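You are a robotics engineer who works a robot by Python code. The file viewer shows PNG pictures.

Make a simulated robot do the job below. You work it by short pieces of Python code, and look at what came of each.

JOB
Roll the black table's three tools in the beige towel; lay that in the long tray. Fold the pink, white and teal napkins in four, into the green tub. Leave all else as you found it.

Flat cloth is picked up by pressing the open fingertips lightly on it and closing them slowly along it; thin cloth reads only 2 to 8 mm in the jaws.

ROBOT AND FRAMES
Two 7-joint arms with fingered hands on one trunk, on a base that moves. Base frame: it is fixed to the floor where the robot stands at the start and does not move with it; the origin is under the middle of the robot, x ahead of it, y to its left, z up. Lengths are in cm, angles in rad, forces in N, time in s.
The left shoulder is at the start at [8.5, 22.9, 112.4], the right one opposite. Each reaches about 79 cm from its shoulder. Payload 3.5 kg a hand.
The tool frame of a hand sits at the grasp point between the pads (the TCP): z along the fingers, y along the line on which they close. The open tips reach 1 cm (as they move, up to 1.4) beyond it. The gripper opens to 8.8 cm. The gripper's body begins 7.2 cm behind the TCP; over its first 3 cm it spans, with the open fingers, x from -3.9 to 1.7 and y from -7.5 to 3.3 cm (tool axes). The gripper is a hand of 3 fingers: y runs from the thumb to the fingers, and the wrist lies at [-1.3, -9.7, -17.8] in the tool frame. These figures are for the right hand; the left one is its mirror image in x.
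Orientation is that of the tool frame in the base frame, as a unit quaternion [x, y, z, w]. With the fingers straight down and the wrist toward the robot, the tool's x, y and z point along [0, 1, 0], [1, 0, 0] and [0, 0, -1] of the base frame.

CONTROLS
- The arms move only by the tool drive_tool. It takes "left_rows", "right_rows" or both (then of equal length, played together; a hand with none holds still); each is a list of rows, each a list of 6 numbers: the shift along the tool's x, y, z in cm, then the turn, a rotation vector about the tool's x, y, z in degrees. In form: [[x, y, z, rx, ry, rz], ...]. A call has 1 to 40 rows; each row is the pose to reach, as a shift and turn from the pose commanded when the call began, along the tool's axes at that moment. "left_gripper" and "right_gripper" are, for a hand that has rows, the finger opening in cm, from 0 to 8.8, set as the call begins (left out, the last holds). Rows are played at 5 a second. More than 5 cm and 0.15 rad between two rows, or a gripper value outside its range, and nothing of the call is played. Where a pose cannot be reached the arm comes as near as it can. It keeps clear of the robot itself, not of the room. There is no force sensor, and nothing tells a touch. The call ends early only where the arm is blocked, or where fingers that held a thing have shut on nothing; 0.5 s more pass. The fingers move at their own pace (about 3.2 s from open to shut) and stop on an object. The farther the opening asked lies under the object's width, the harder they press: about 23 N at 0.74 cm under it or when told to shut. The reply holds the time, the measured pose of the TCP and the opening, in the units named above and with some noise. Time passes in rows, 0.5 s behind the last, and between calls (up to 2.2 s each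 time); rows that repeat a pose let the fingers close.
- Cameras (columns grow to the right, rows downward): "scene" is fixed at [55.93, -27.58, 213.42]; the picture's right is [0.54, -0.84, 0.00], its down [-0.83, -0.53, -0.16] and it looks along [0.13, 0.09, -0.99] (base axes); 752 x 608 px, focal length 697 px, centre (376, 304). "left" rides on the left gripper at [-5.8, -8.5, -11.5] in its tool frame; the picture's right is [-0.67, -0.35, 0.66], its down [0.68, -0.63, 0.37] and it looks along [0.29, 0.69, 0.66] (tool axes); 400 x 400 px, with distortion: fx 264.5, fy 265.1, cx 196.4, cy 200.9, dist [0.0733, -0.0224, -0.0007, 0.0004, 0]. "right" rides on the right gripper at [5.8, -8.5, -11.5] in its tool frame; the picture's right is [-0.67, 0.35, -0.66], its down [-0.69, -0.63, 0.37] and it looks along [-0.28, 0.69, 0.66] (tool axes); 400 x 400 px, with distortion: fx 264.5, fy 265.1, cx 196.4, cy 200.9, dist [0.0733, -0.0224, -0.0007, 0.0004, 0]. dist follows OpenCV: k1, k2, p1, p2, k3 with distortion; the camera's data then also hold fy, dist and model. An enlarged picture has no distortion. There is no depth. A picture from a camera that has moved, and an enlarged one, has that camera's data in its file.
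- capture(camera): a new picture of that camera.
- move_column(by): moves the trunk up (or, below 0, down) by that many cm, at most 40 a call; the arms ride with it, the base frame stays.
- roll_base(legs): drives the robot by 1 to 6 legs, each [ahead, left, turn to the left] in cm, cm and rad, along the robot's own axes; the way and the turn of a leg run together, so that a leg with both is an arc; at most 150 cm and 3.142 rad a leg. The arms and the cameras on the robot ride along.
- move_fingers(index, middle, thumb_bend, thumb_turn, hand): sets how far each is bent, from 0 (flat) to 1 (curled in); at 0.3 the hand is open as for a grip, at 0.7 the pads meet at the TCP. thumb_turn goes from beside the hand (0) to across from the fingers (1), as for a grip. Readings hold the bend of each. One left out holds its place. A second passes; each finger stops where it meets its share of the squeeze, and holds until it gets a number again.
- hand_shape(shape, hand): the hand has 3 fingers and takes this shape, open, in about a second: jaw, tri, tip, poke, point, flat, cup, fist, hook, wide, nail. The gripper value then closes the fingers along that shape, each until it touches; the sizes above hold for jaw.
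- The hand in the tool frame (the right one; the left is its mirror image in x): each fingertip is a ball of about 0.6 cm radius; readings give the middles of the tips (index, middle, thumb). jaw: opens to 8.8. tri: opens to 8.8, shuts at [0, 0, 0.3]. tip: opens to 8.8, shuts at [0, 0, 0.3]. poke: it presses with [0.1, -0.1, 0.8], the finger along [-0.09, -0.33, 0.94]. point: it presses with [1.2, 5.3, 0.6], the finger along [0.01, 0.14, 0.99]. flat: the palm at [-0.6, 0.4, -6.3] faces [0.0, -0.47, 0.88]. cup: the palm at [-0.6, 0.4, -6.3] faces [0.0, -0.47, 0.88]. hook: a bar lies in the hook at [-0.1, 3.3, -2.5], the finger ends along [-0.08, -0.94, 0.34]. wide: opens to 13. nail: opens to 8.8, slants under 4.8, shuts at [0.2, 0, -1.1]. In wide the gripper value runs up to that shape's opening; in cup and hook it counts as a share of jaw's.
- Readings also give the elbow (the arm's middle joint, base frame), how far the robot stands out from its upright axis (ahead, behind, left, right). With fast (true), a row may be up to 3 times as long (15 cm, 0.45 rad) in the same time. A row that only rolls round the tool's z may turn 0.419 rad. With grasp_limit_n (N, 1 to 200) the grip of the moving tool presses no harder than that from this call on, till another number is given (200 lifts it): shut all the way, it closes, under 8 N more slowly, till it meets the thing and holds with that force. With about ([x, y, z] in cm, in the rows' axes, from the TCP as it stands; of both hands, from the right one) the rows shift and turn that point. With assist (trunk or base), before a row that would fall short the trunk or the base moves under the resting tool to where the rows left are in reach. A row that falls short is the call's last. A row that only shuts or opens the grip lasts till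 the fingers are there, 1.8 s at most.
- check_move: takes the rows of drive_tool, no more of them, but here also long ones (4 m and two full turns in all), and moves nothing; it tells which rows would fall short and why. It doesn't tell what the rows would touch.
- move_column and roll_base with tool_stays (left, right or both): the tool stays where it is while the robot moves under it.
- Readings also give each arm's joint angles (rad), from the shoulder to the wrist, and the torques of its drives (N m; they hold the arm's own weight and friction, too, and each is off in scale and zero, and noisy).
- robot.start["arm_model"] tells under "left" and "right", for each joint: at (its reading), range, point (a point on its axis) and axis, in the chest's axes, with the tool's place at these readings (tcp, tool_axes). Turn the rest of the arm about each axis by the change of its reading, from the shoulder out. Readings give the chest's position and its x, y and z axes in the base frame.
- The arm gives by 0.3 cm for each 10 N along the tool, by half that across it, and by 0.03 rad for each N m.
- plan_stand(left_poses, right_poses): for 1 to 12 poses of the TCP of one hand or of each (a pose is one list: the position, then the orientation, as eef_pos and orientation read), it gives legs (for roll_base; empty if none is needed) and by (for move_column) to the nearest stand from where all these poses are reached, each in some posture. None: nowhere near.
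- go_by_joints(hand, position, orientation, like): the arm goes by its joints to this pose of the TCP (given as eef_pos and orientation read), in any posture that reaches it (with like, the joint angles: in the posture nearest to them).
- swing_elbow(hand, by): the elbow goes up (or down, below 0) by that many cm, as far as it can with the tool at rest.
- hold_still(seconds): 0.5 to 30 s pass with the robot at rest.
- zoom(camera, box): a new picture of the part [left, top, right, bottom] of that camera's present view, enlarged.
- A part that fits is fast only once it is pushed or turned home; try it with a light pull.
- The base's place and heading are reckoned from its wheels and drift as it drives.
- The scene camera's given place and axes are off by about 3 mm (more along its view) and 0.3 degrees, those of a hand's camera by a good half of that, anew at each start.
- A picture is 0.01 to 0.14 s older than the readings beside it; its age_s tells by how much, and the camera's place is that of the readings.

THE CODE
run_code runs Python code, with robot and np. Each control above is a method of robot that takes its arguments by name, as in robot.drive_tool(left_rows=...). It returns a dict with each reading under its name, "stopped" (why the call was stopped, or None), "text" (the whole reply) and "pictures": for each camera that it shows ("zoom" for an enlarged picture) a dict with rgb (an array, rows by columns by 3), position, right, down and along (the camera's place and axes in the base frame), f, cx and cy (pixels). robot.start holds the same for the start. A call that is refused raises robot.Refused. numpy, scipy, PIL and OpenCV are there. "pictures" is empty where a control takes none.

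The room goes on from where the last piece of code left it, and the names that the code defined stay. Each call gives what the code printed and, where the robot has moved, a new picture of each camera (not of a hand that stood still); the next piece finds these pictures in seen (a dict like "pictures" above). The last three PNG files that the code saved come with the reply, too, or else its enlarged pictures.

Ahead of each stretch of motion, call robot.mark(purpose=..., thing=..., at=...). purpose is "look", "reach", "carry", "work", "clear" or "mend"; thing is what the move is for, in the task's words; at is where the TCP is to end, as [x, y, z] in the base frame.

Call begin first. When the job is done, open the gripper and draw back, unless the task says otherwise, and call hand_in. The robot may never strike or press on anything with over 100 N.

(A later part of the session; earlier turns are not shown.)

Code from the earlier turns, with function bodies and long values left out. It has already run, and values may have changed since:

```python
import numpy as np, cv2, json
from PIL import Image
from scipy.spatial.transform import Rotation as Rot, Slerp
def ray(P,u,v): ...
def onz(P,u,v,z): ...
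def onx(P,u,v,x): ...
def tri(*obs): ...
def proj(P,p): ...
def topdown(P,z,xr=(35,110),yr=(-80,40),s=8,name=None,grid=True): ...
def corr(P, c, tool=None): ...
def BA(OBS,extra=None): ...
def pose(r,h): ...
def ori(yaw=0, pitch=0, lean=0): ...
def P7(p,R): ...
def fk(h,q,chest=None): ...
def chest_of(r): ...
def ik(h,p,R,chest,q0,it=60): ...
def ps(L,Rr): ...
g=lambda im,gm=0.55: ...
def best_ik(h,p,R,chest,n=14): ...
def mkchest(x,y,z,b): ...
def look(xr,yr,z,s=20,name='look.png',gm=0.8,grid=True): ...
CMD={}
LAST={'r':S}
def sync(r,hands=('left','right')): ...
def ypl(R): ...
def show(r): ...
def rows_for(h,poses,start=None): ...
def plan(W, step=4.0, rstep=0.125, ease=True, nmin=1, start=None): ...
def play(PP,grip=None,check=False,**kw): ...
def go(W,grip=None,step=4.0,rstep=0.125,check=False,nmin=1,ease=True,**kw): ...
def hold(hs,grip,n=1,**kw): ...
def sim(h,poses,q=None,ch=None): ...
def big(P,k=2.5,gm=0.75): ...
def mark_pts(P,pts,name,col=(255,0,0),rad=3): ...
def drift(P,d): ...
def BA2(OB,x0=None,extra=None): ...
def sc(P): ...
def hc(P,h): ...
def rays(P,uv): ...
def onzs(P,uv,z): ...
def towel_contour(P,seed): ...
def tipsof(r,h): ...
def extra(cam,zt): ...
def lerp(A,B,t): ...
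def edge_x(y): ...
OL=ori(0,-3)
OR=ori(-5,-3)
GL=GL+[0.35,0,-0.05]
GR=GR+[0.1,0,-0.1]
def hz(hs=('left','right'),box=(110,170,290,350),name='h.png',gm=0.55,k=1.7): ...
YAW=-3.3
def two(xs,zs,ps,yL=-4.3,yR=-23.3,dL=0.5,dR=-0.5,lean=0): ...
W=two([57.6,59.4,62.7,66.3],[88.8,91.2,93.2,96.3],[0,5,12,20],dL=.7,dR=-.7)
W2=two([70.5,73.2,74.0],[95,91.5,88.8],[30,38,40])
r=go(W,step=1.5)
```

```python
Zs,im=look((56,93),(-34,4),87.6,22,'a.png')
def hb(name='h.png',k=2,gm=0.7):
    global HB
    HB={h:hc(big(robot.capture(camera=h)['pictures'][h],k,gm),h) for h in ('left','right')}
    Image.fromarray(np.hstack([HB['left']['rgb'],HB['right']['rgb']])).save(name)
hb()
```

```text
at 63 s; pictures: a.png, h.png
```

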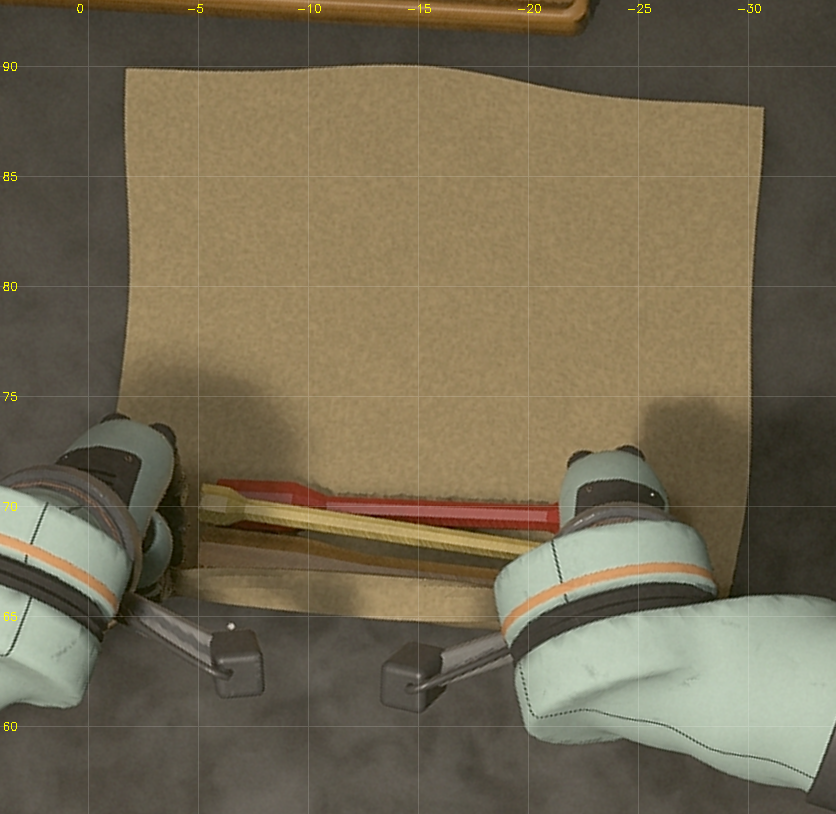

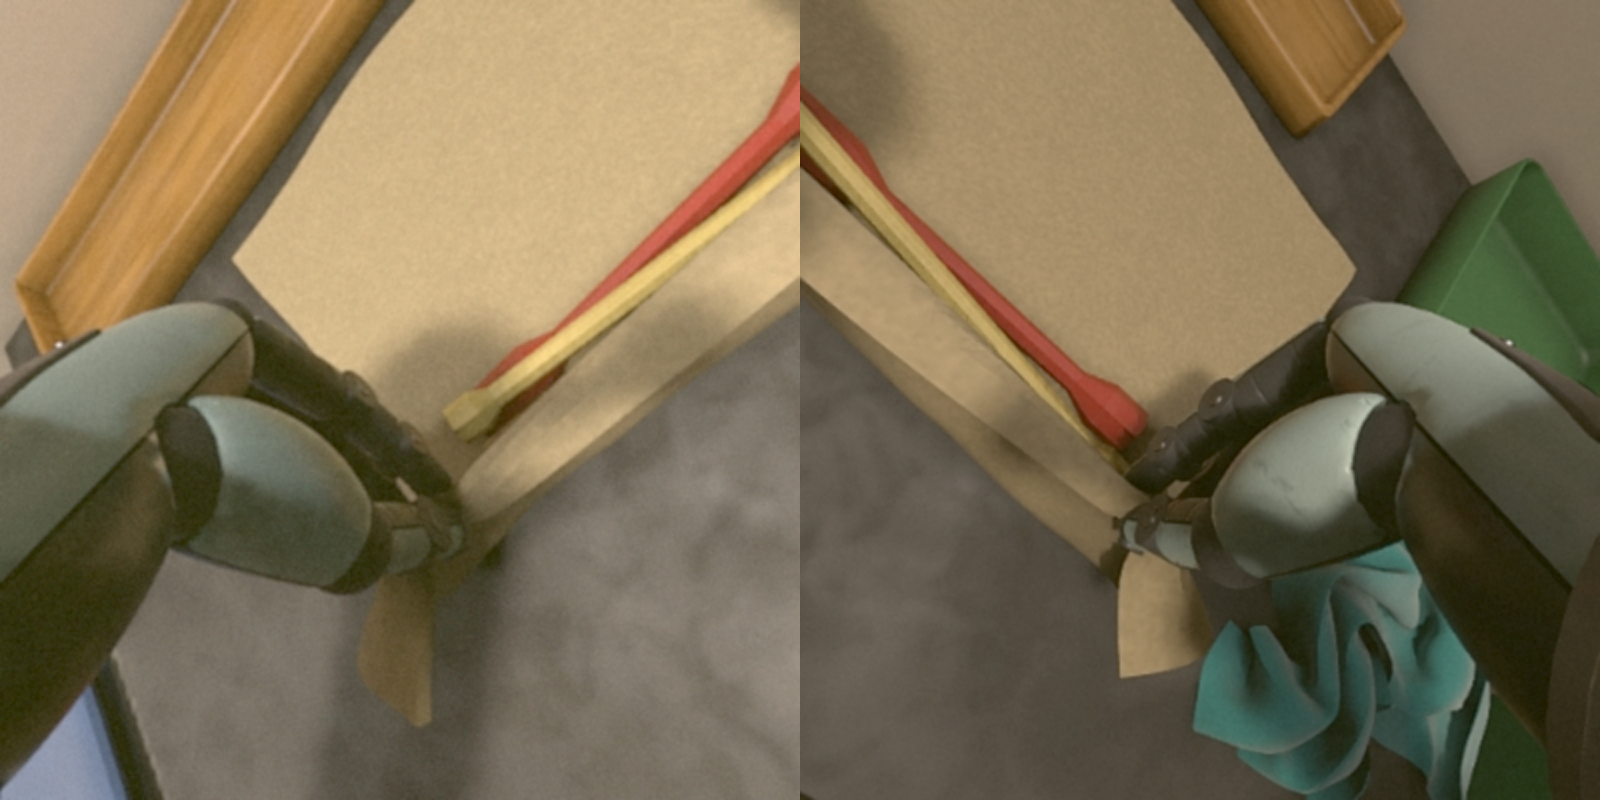

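```python
W2=two([69.6,72.1,72.9],[95.2,92.2,88.7],[28,36,40],dL=.55,dR=-.45)
r=go(W2,step=1.4);show(r)
Zs,im=look((56,93),(-34,4),88.5,22,'a.png');hb()
```

```text
t 66.0 stopped None
  left [73.2  -5.19 88.81] [-3.9 39.5 -0.2] w 0.0 elbow [52.1, 10.2, 105.8] q [ 1.05  0.32 -0.5   1.04  1.55 -2.25  1.34]
  right [ 72.37 -24.04  88.95] [-3.4 39.8 -0.1] w 0.0 elbow [52.3, -41.6, 112.7] q [ 1.33  0.37 -1.12  0.9   1.88 -1.83  1.33]
at 66 s; pictures: scene, right, left, a.png, h.png
```

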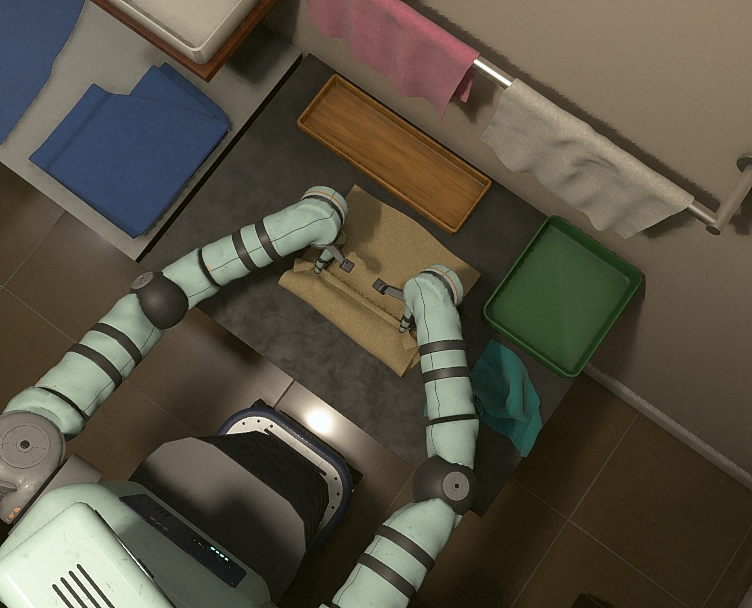

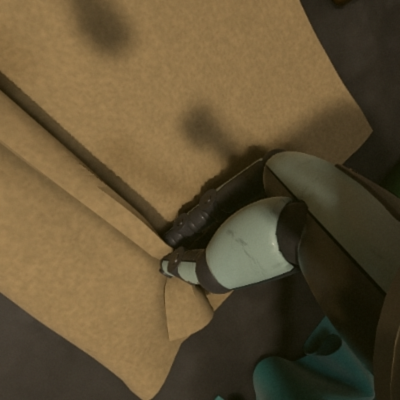

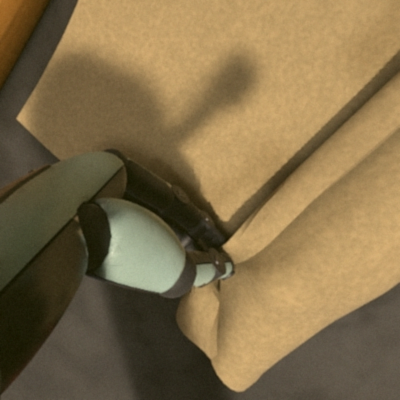

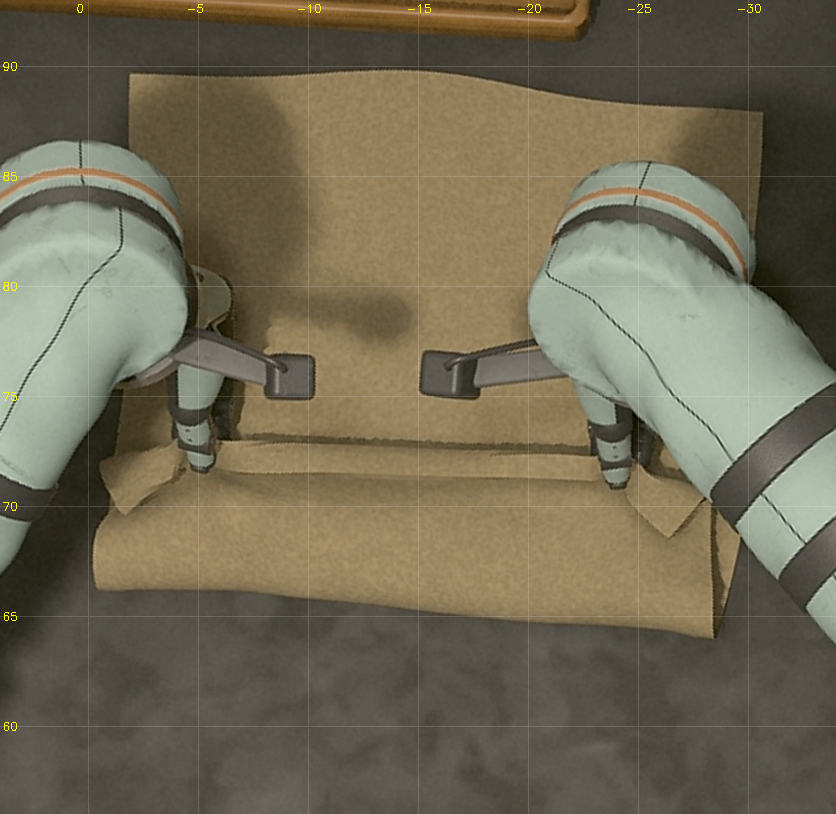

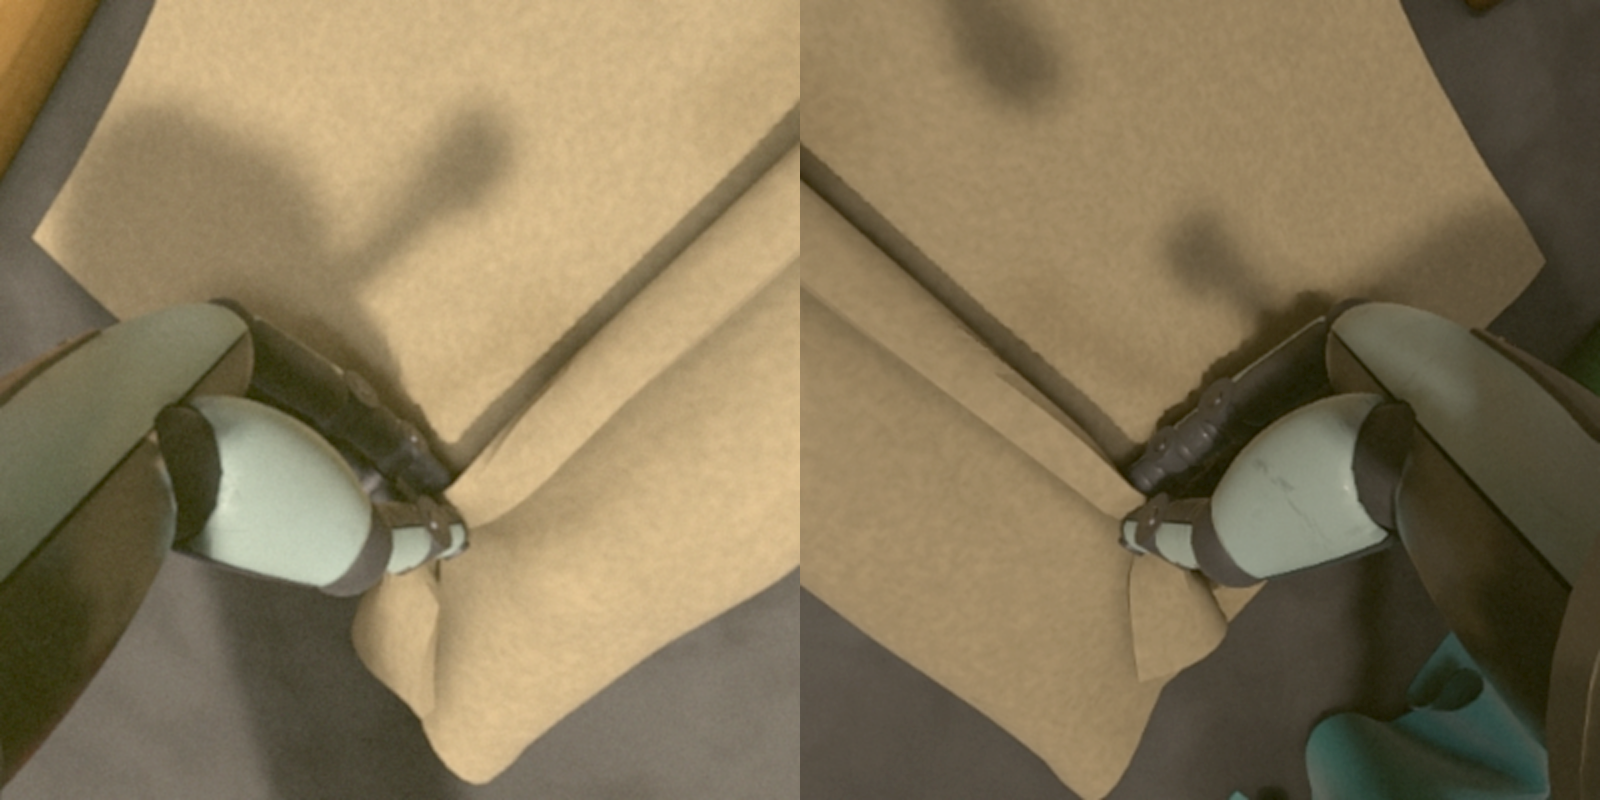

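```python
robot.mark(purpose='clear',thing='beige towel: let go of its edge',at=[69,-23,94])
r=hold(['left','right'],{'left':2.2,'right':2.2})
def both(x,z,p,half=8.1,lean=6,yc=None):
    yc=-14.95-0.058*(x-68) if yc is None else yc
    Rz=Rot.from_euler('z',YAW,degrees=True);o=Rz.apply([0,half,0])
    return {'left':(np.array([x,yc,z])+o,ori(YAW,p,-lean)),'right':(np.array([x,yc,z])-o,ori(YAW,p,lean))}
def seq(*L): return {h:[a[h] for a in L] for h in ('left','right')}
r=go(seq(both(74.2,91.5,32,9.3,1),both(69.5,94.5,0,8.3,6)),grip={'left':8.8,'right':8.8},step=2.0,rstep=.09);show(r)
Zs,im=look((56,93),(-34,4),88.5,22,'a.png');hb()
```

```text
t 70.9 stopped None
  left [69.69 -6.7  94.63] [-3.5  0.2 -6.3] w 8.07 elbow [45.4, 18.2, 99.6] q [ 0.71  0.5  -0.53  1.96  1.05 -1.99  1.54]
  right [ 68.77 -23.19  94.74] [-3.1 -0.2  5.9] w 8.19 elbow [48.8, -52.8, 112.7] q [ 1.19  0.74 -1.16  1.92  1.16 -1.66  1.96]
at 72 s; pictures: scene, right, left, a.png, h.png
```

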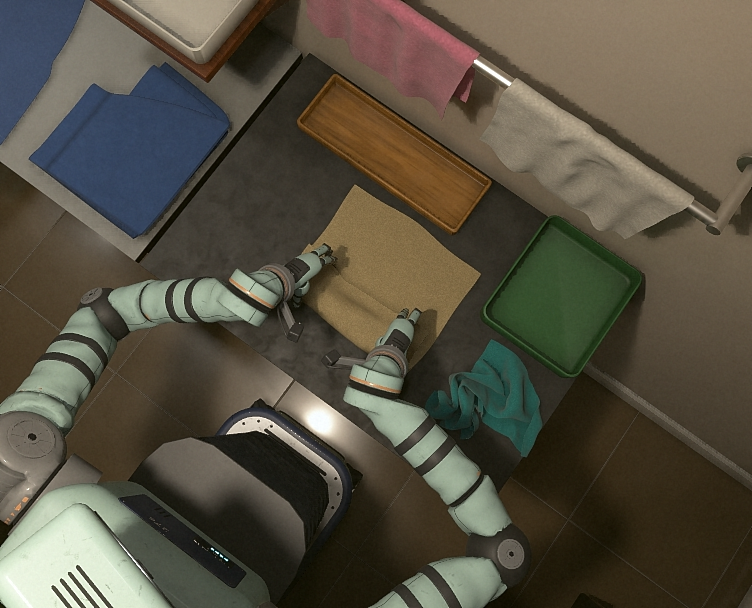

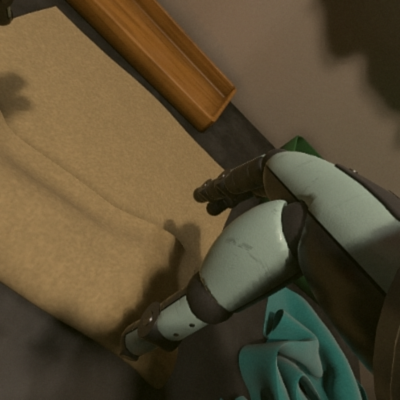

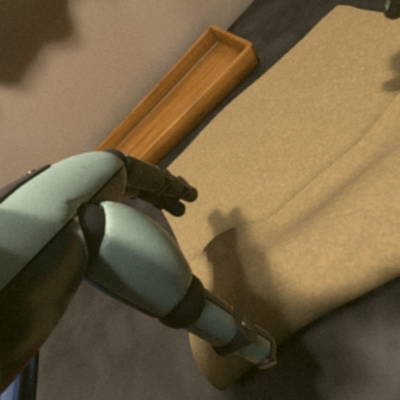

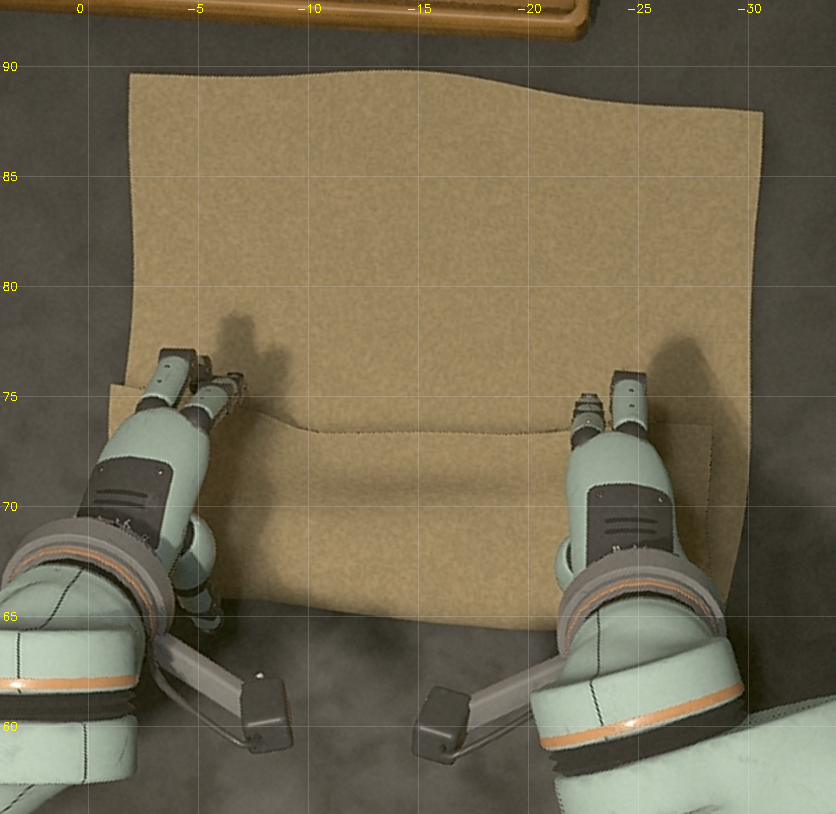

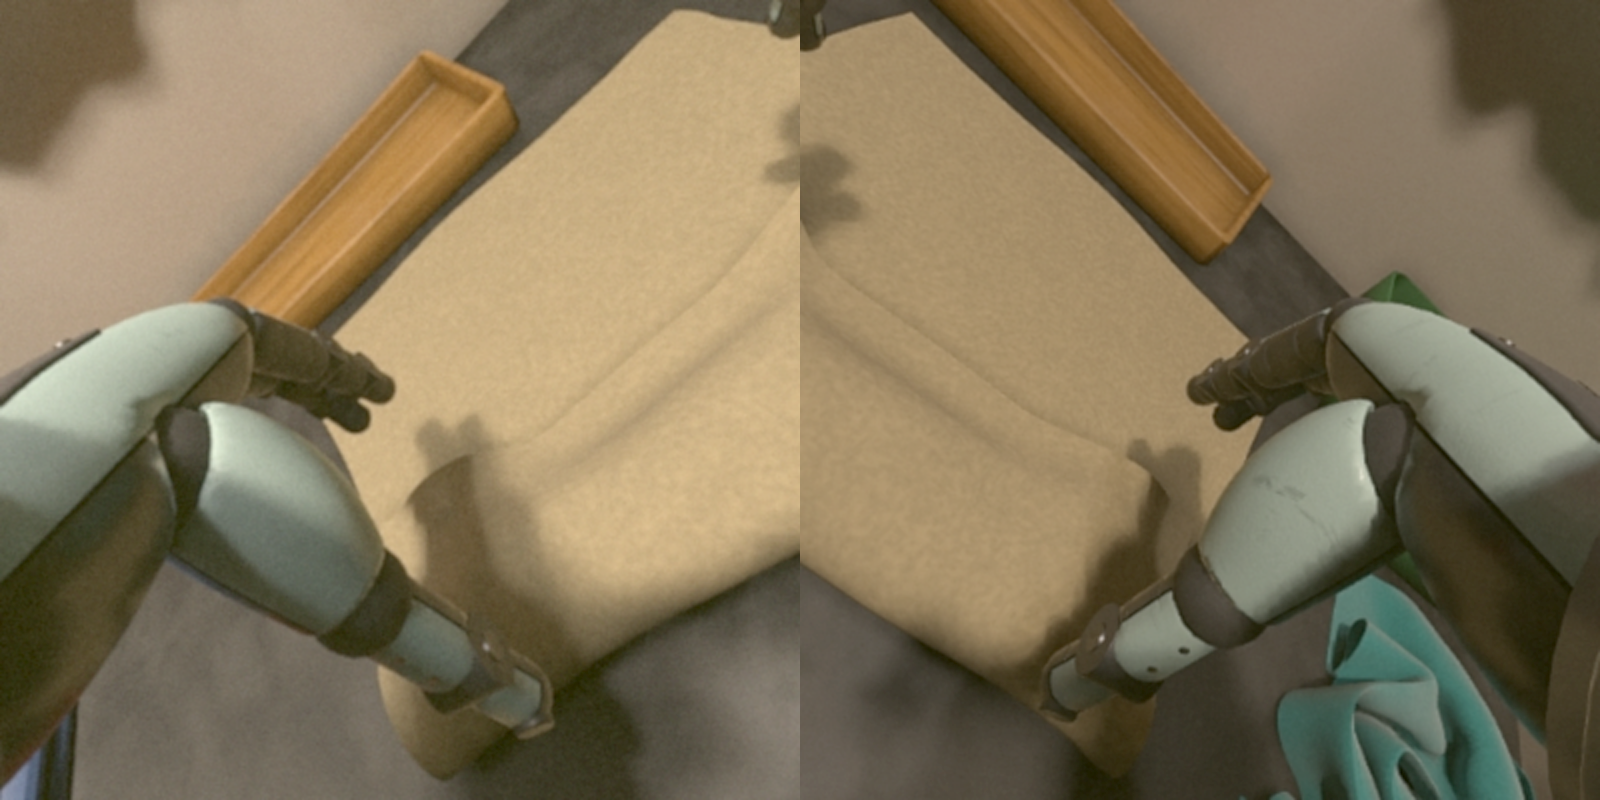

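```python
robot.mark(purpose='reach',thing='beige towel with the tools in it',at=[67.8,-23.0,87.5])
gl=(np.array([69.0,-6.9,87.5]),ori(YAW,-3,-5));gr=(np.array([67.85,-23.1,87.45]),ori(YAW,-3,5))
r=go({'left':[gl],'right':[gr]},grip={'left':8.4,'right':8.4},step=2.2);show(r)
r=hold(['left','right'],{'left':3.0,'right':3.0},grasp_limit_n=5);show(r);print(r['left_fingertips'],r['right_fingertips'])
Zs,im=look((56,93),(-34,4),88.0,22,'a.png');hb()
```

```text
t 74.4 stopped None
  left [68.7  -6.8  87.63] [-3.4 -2.8 -5.2] w 8.46 elbow [41.9, 19.2, 97.1] q [ 0.58  0.5  -0.65  1.93  0.76 -1.72  1.46]
  right [ 67.7  -22.97  87.65] [-3.1 -3.2  5. ] w 8.19 elbow [47.2, -52.2, 108.0] q [ 1.06  0.67 -1.24  1.87  0.89 -1.58  1.98]
t 76.0 stopped None
  left [68.71 -6.81 87.61] [-3.4 -2.8 -5.2] w 4.88 elbow [41.9, 19.2, 97.1] q [ 0.58  0.5  -0.65  1.93  0.76 -1.72  1.46]
  right [ 67.71 -22.99  87.66] [-3.1 -3.2  5. ] w 6.28 elbow [47.2, -52.2, 108.1] q [ 1.06  0.67 -1.24  1.88  0.89 -1.58  1.98]
[[-0.51, 2.65, 0.32], [0.98, 2.72, 0.36], [-0.11, -3.66, 0.19]] [[0.52, 3.45, 0.45], [-0.95, 3.61, 0.31], [-0.02, -3.86, 0.28]]
at 76 s; pictures: scene, right, left, a.png, h.png
```

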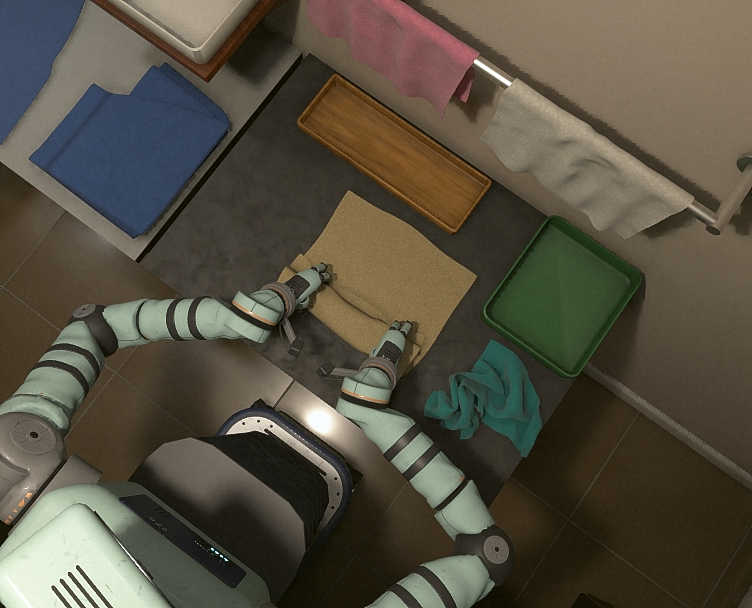

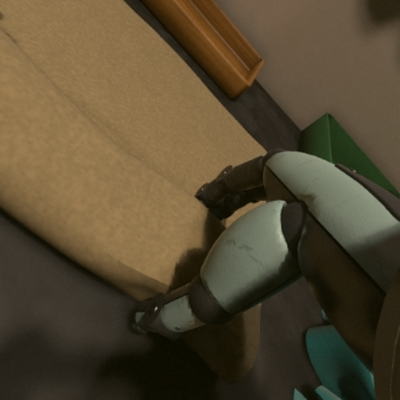

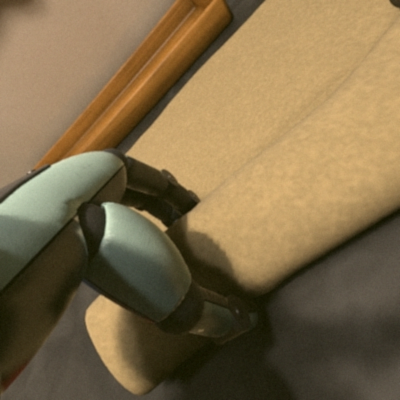

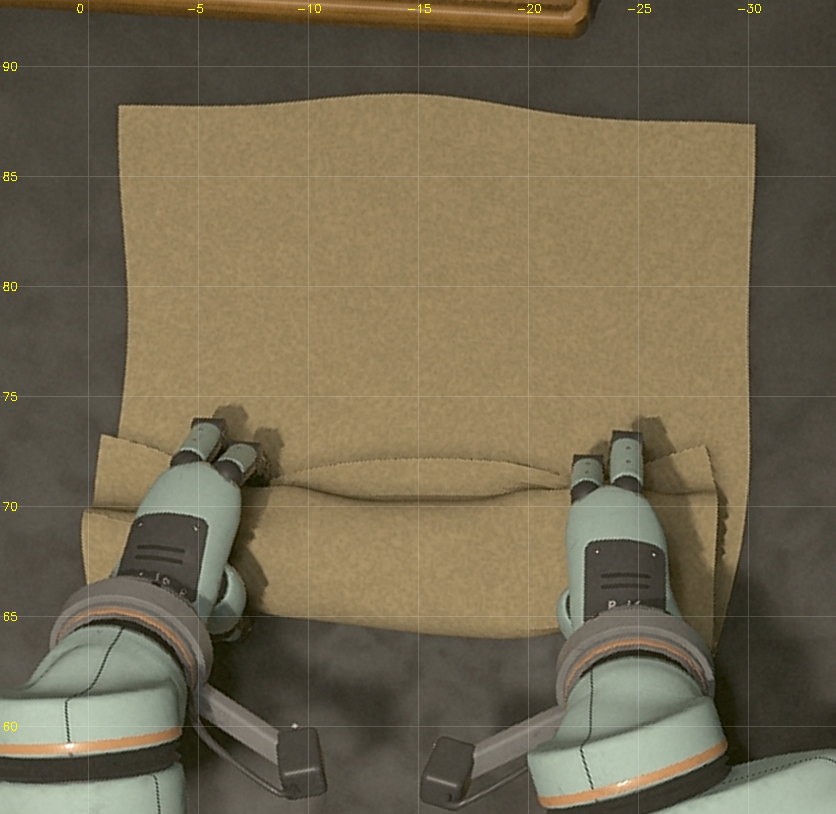

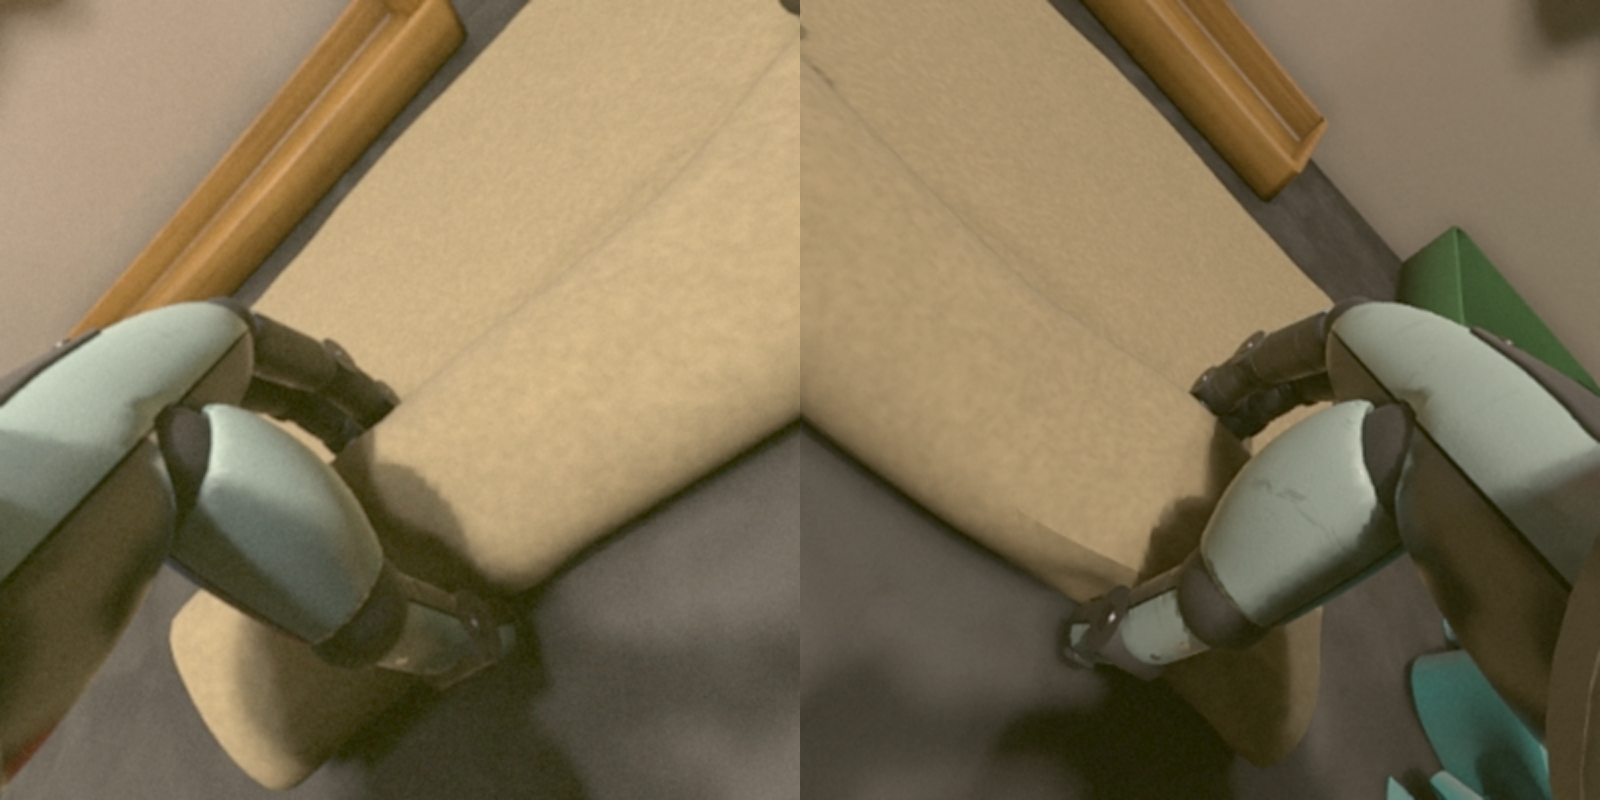

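```python
def about(h,pt_tool,x,z,p,lean=5,y=None):
    # pose whose tool point pt_tool is at (x,y,z)
    R=ori(YAW,p,-lean if h=='left' else lean)
    y={'left':-6.85,'right':-23.1}[h]-0.058*(x-69.5) if y is None else y
    return (np.array([x,y,z])-R.apply(pt_tool),R)
RED={'left':np.array([0,0.8,0.3]),'right':np.array([0,1.66,0.3])}
for h in RED: print(CMD[h][0]+CMD[h][1].apply(RED[h]))
X0={'left':69.8,'right':69.5}
turn=[(0.3,0.7,12),(0.9,1.7,32),(1.6,2.4,52),(2.0,2.1,60),(2.4,1.35,60)]
WT={h:[about(h,RED[h],X0[h]+dx,87.2+dz,p) for dx,dz,p in turn] for h in RED}
PP=plan(WT,step=1.2,rstep=.085);play(PP,check=True)
cp,cA=chest_of(r)
for dx in (6,9):
    ch=(cp+dx*np.array([1,-.055,0]),cA);print(dx)
    for h in RED:
        q=sim(h,[CMD[h]]*3,ch=ch);sim(h,PP[h],q=q,ch=ch)
zb=robot.zoom(camera='scene',box=[100,380,400,608])['pictures']['zoom'];Image.fromarray(g(zb['rgb'])).save('body.png')
```

```text
[69.812 -6.973 87.243]
[ 69.522 -23.17   87.238]
16 rows; left hand would fall short: row 16 (row 16: the arm is stretched; short by 0.5 cm and 0.017 rad; the last pose is in reach with the trunk moved by -10.0 cm; with assist the robot looks for a place from which the rows are in reach)
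right hand would fall short: row 15, 16 (row 15: the arm is stretched; short by 0.8 cm and 0.035 rad; the last pose is in reach with the trunk moved by -15.0 cm; with assist the robot looks for a place from which the rows are in reach)
left fingertips at the last pose, as now bent (base frame): [[72.9, -7.5, 87.1], [72.7, -6.0, 86.9], [69.7, -6.9, 92.6]]
right fingertips at the last pose, as now bent (base frame): [[72.6, -22.6, 87.1], [72.6, -24.1, 87.0], [69.0, -22.9, 93.6]]
6
left q [ 0.46  0.51 -0.68  2.11  0.72 -1.84  1.55] margin 0.40 err 0.01 elbow [45. 20. 95.] wrist [ 59.  -3. 105.] reach 34.0
left q [ 1.05  0.33 -0.6   0.99  2.11 -2.58  1.74] margin 0.28 err 0.01 elbow [ 58.  10. 106.] wrist [ 83.  -5. 107.] reach 54.4
right q [ 0.99  0.69 -1.27  2.06  0.88 -1.75  2.14] margin 0.45 err 0.01 elbow [ 52. -53. 107.] wrist [ 57. -25. 105.] reach 35.1
right q [ 1.31  0.39 -1.17  0.9   2.32 -2.06  1.5 ] margin 0.46 err 0.02 elbow [ 58. -42. 112.] wrist [ 82. -27. 107.] reach 55.3
9
left q [ 0.39  0.52 -0.7   2.21  0.7  -1.9   1.59] margin 0.30 err 0.02 elbow [46. 20. 95.] wrist [ 59.  -3. 105.] reach 31.6
left q [ 0.97  0.4  -0.64  1.21  2.23 -2.62  1.9 ] margin 0.24 err 0.02 elbow [ 60.  13. 104.] wrist [ 83.  -5. 107.] reach 51.6
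right q [ 0.95  0.69 -1.29  2.16  0.88 -1.86  2.23] margin 0.36 err 0.00 elbow [ 54. -54. 106.] wrist [ 57. -25. 105.] reach 32.8
right q [ 1.26  0.48 -1.17  1.14  2.3  -2.03  1.62] margin 0.37 err 0.01 elbow [ 60. -46. 112.] wrist [ 82. -27. 107.] reach 52.6
at 76 s; pictures: scene, body.png
```

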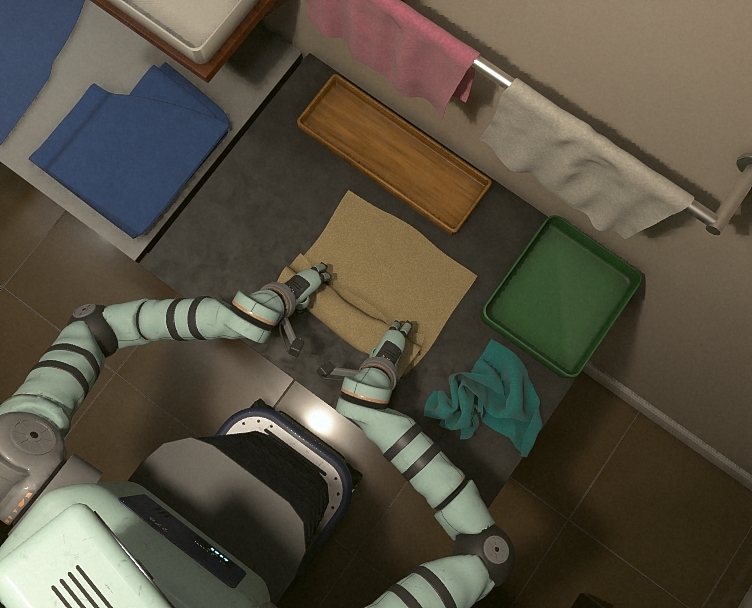

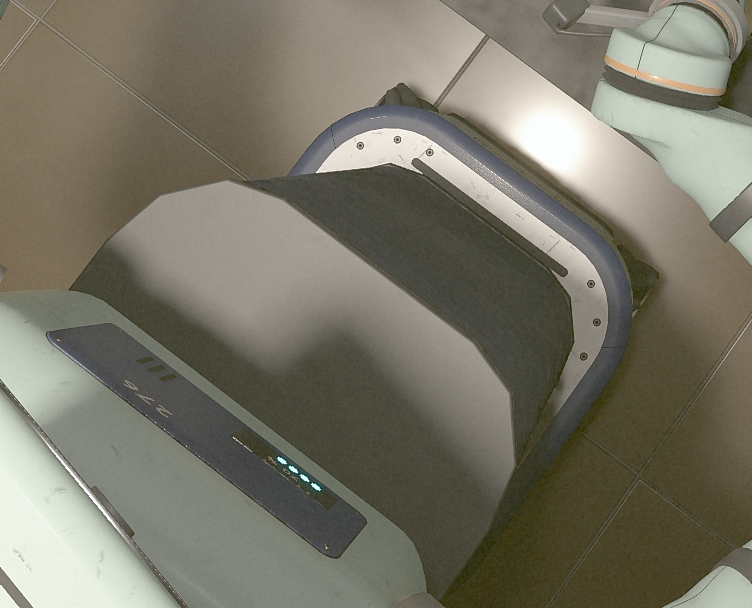

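```python
print(onz(sc(zb),275,195,88),onz(sc(zb),470,338,88),onz(sc(zb),275,195,98),onz(sc(zb),470,338,98))
robot.mark(purpose='work',thing='beige towel: step in to roll it up',at=[67.8,-23.1,87.5])
r=robot.roll_base(legs=[[9,0,0]],tool_stays='both');LAST['r']=r;show(r);print(r['robot x, y, heading'],r['chest position'],r['left_fingertips'],r['right_fingertips']);print(r['text'][-200:])
Zs,im=look((56,93),(-34,4),88.0,22,'a.png')
```

```text
[35.93  -6.299 88.   ] [ 35.249 -23.316  88.   ] [37.511 -7.967 98.   ] [ 36.885 -23.63   98.   ]
t 78.6 stopped None
  left [68.66 -6.83 87.64] [-3.4 -2.9 -5.1] w 4.85 elbow [45.0, 20.0, 94.4] q [ 0.37  0.5  -0.68  2.23  0.7  -1.91  1.58]
  right [ 67.73 -22.97  87.67] [-3.1 -3.2  5. ] w 6.28 elbow [53.9, -53.8, 105.5] q [ 0.94  0.69 -1.28  2.17  0.88 -1.88  2.23]
[27.96, -15.45, -0.055] [27.86, -15.25, 120.13] [[-0.51, 2.65, 0.32], [0.97, 2.67, 0.31], [-0.03, -3.73, 0.14]] [[0.52, 3.5, 0.37], [-0.95, 3.61, 0.31], [-0.05, -3.82, 0.37]]
heading: [27.96, -15.45, -0.055]
stands out: [46.0, 26.0, 43.0, 43.0]
chest position: [27.86, -15.25, 120.13]
chest axes: [[0.9948, -0.0544, -0.0863], [0.0546, 0.9985, 0.0], [0.0861, -0.0047, 0.9963]]
at 79 s; pictures: scene, a.png
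```

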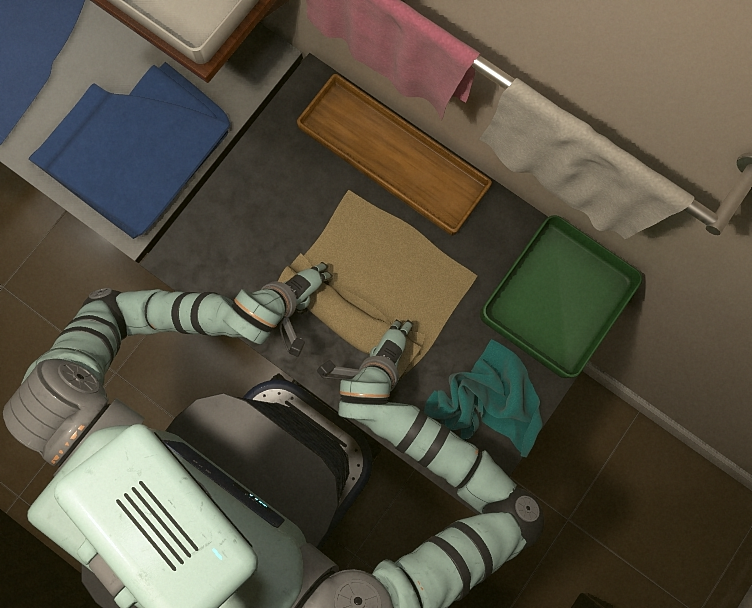

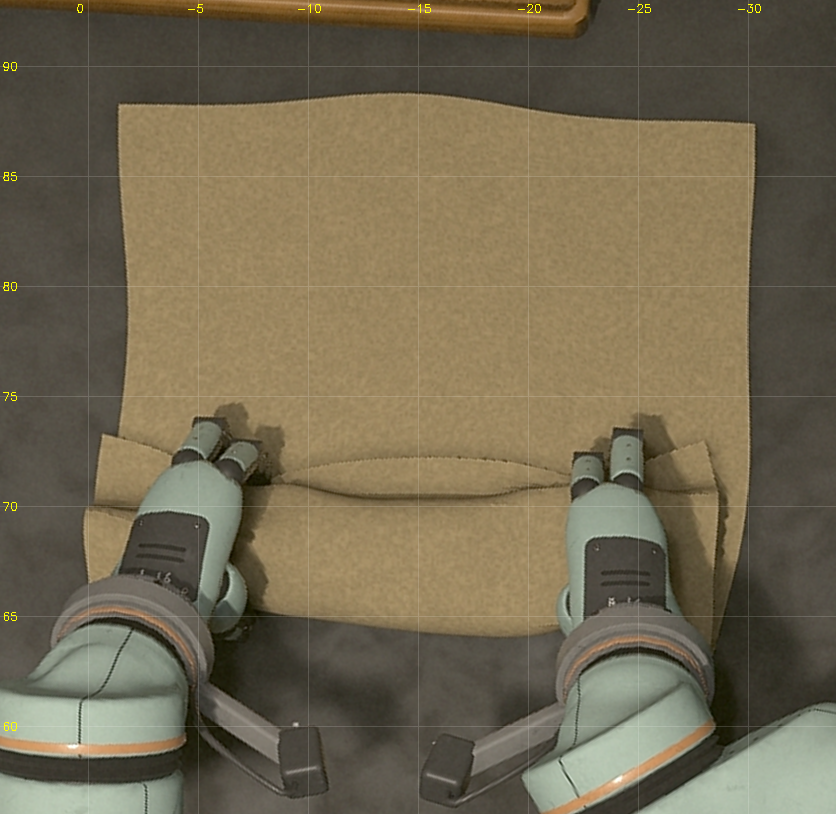

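```python
robot.mark(purpose='work',thing='beige towel: roll it round the tools, tucking the edge',at=[71,-23.2,90.2])
turn=[(0.3,0.7,12),(0.9,1.7,32),(1.5,2.5,50),(1.9,2.4,60)]
WT={h:[about(h,RED[h],X0[h]+dx,87.2+dz,p) for dx,dz,p in turn] for h in RED}
r=go(WT,step=1.2,rstep=.085);show(r);print(r['left_fingertips'],r['right_fingertips'])
Zs,im=look((56,93),(-34,4),89.5,22,'a.png');hb()
```

```text
t 82.3 stopped None
  left [71.31 -6.87 90.49] [-4.  60.1 -5.8] w 4.74 elbow [60.4, 14.9, 106.2] q [ 1.01  0.51 -0.78  1.31  2.28 -2.45  1.87]
  right [ 70.77 -23.03  91.38] [-3.5 59.8  4.6] w 6.21 elbow [60.3, -46.5, 112.2] q [ 1.27  0.51 -1.16  1.23  2.32 -2.05  1.69]
[[-0.49, 2.55, 0.33], [0.92, 2.71, 0.33], [-0.14, -3.6, 0.26]] [[0.52, 3.5, 0.37], [-0.95, 3.61, 0.31], [0.08, -3.63, 0.37]]
at 82 s; pictures: scene, right, left, a.png, h.png
```

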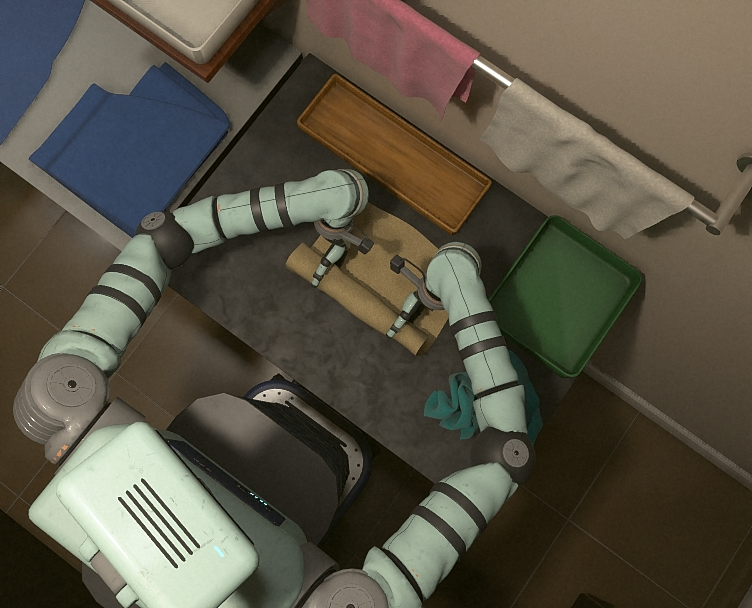

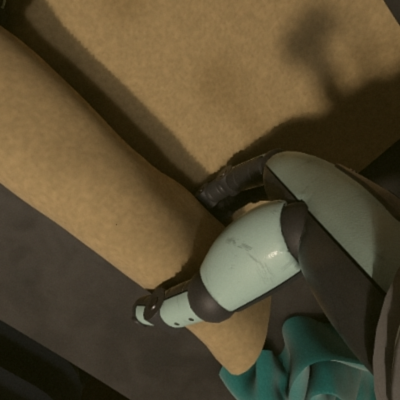

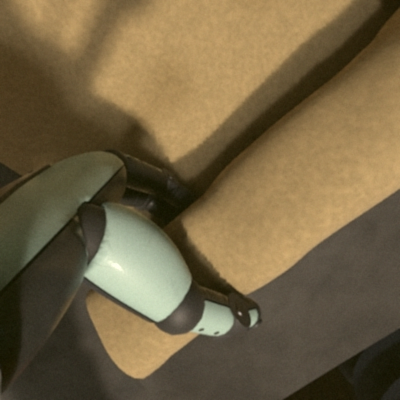

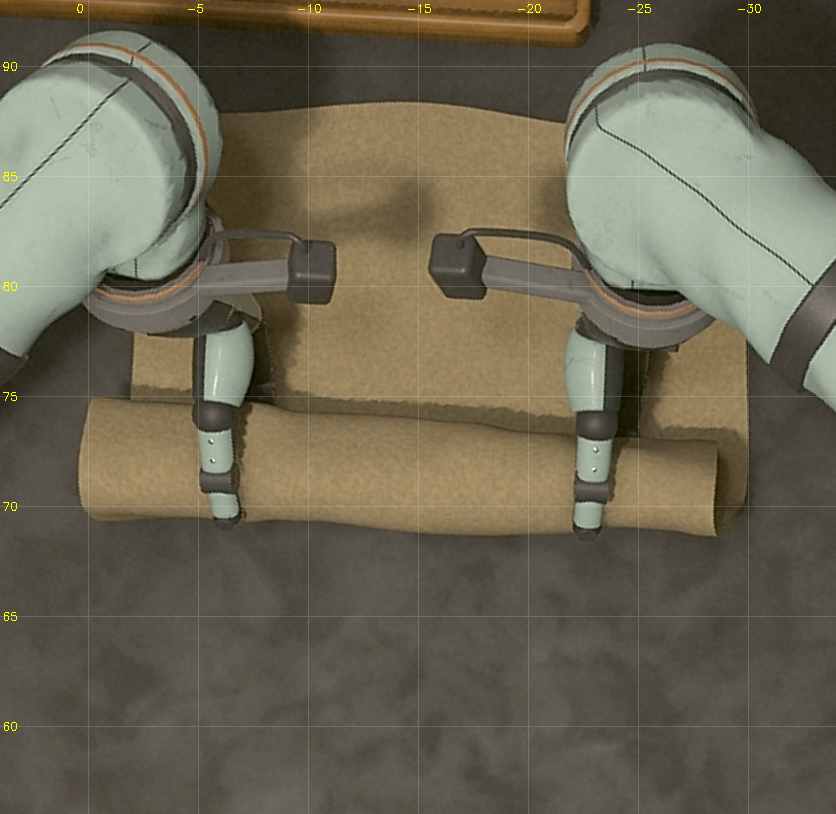

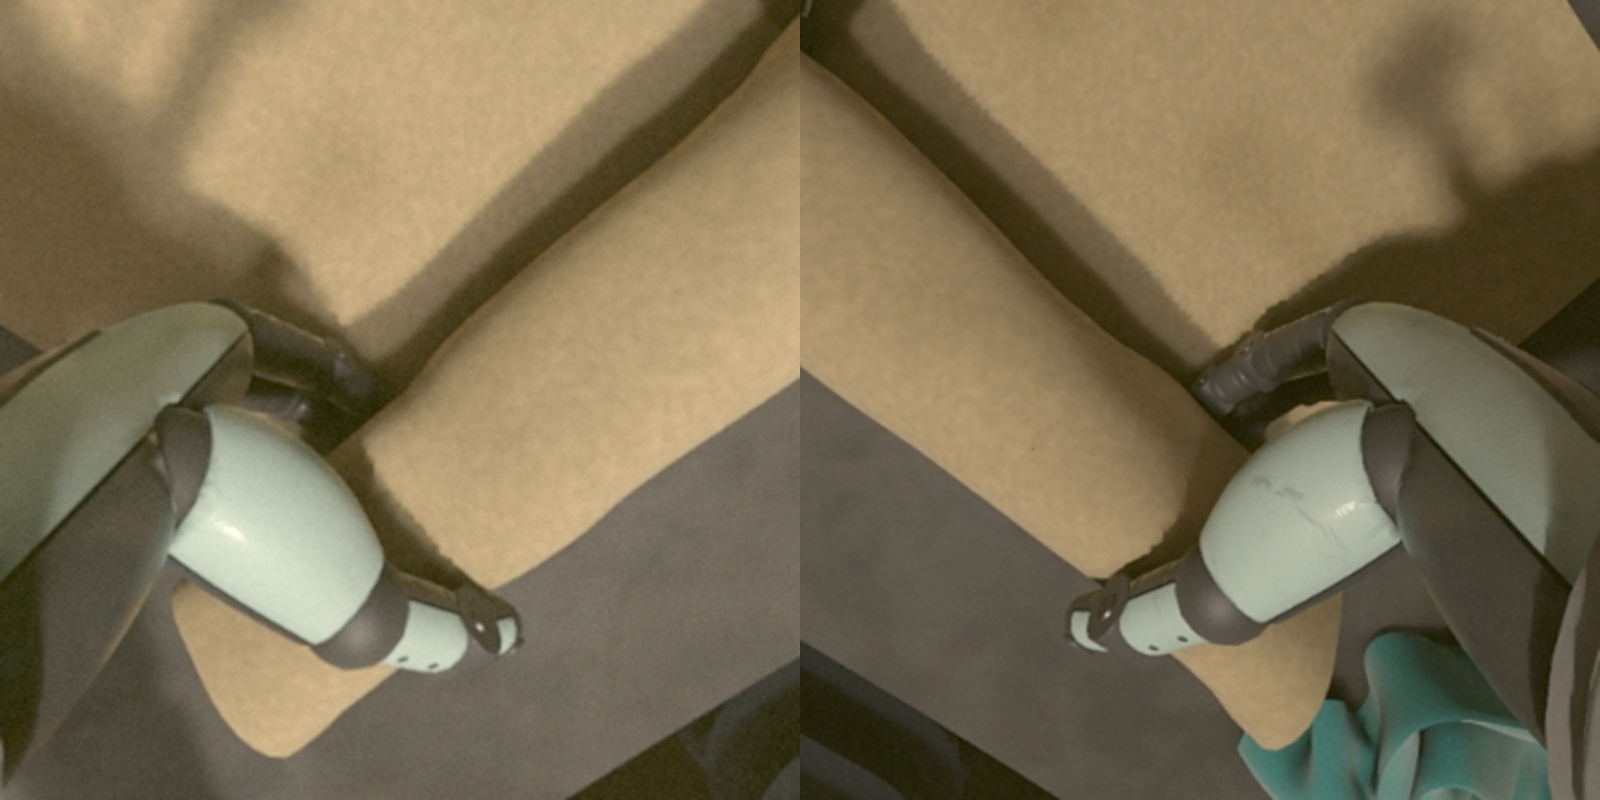

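```python
WA={h:[about(h,RED[h],X0[h]+2.4,87.2+1.3,60)] for h in RED}
r=go(WA,step=0.6)
TH={'left':np.array([-0.1,-3.4,0.25]),'right':np.array([0.0,-3.7,0.3])}
for h in TH: print(tipsof(r,h))
pathL=[(70.25,91.35,42),(72.0,91.0,30),(74.2,90.3,18),(76.3,89.8,10)]
pathR=[(69.7,92.3,44),(71.5,91.3,30),(73.6,90.3,18),(75.6,89.8,10)]
WB={'left':[about('left',TH['left'],*a) for a in pathL],'right':[about('right',TH['right'],*a) for a in pathR]}
PP=plan(WB,step=1.2,rstep=.11)
for h in PP: print(h,[np.round((p+R.apply([0,3.0 if h=='left' else 3.75,0.33]))[[0,2]],1).tolist() for p,R in PP[h]])
r=play(PP,{'left':4.9,'right':6.3});show(r);print(tipsof(r,'left'),tipsof(r,'right'))
Zs,im=look((56,93),(-34,4),88.5,22,'a.png');hb()
```

```text
[[72.805 -7.509 87.243]
 [72.667 -6.122 87.387]
 [69.705 -6.978 92.654]]
[[ 72.653 -22.596  87.128]
 [ 72.608 -24.032  87.105]
 [ 69.025 -22.877  93.36 ]]
left [[73.5, 86.6], [74.0, 86.7], [74.6, 86.9], [75.3, 87.1], [76.4, 87.4], [77.6, 87.7], [78.9, 88.0], [80.1, 88.2], [81.3, 88.4], [82.2, 88.5], [82.6, 88.6]]
right [[73.2, 86.7], [73.8, 86.9], [74.6, 87.0], [75.5, 87.2], [76.7, 87.4], [78.0, 87.6], [79.3, 87.7], [80.5, 87.9], [81.7, 88.2], [82.5, 88.4], [82.9, 88.5]]
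t 86.4 stopped None
  left [79.45 -7.23 89.56] [-3.4 10.1 -5.2] w 4.97 elbow [54.9, 16.6, 99.7] q [ 0.73  0.46 -0.56  1.75  1.11 -1.94  1.47]
  right [ 79.19 -23.5   89.68] [-2.9  9.8  5.2] w 6.46 elbow [57.7, -50.8, 109.4] q [ 1.11  0.62 -1.1   1.67  1.24 -1.61  1.75]
[[82.543 -8.015 88.68 ]
 [82.341 -6.537 88.709]
 [76.372 -6.98  89.96 ]] [[ 82.802 -23.181  88.851]
 [ 82.732 -24.559  88.673]
 [ 75.386 -23.253  90.058]]
at 86 s; pictures: scene, right, left, a.png, h.png
```

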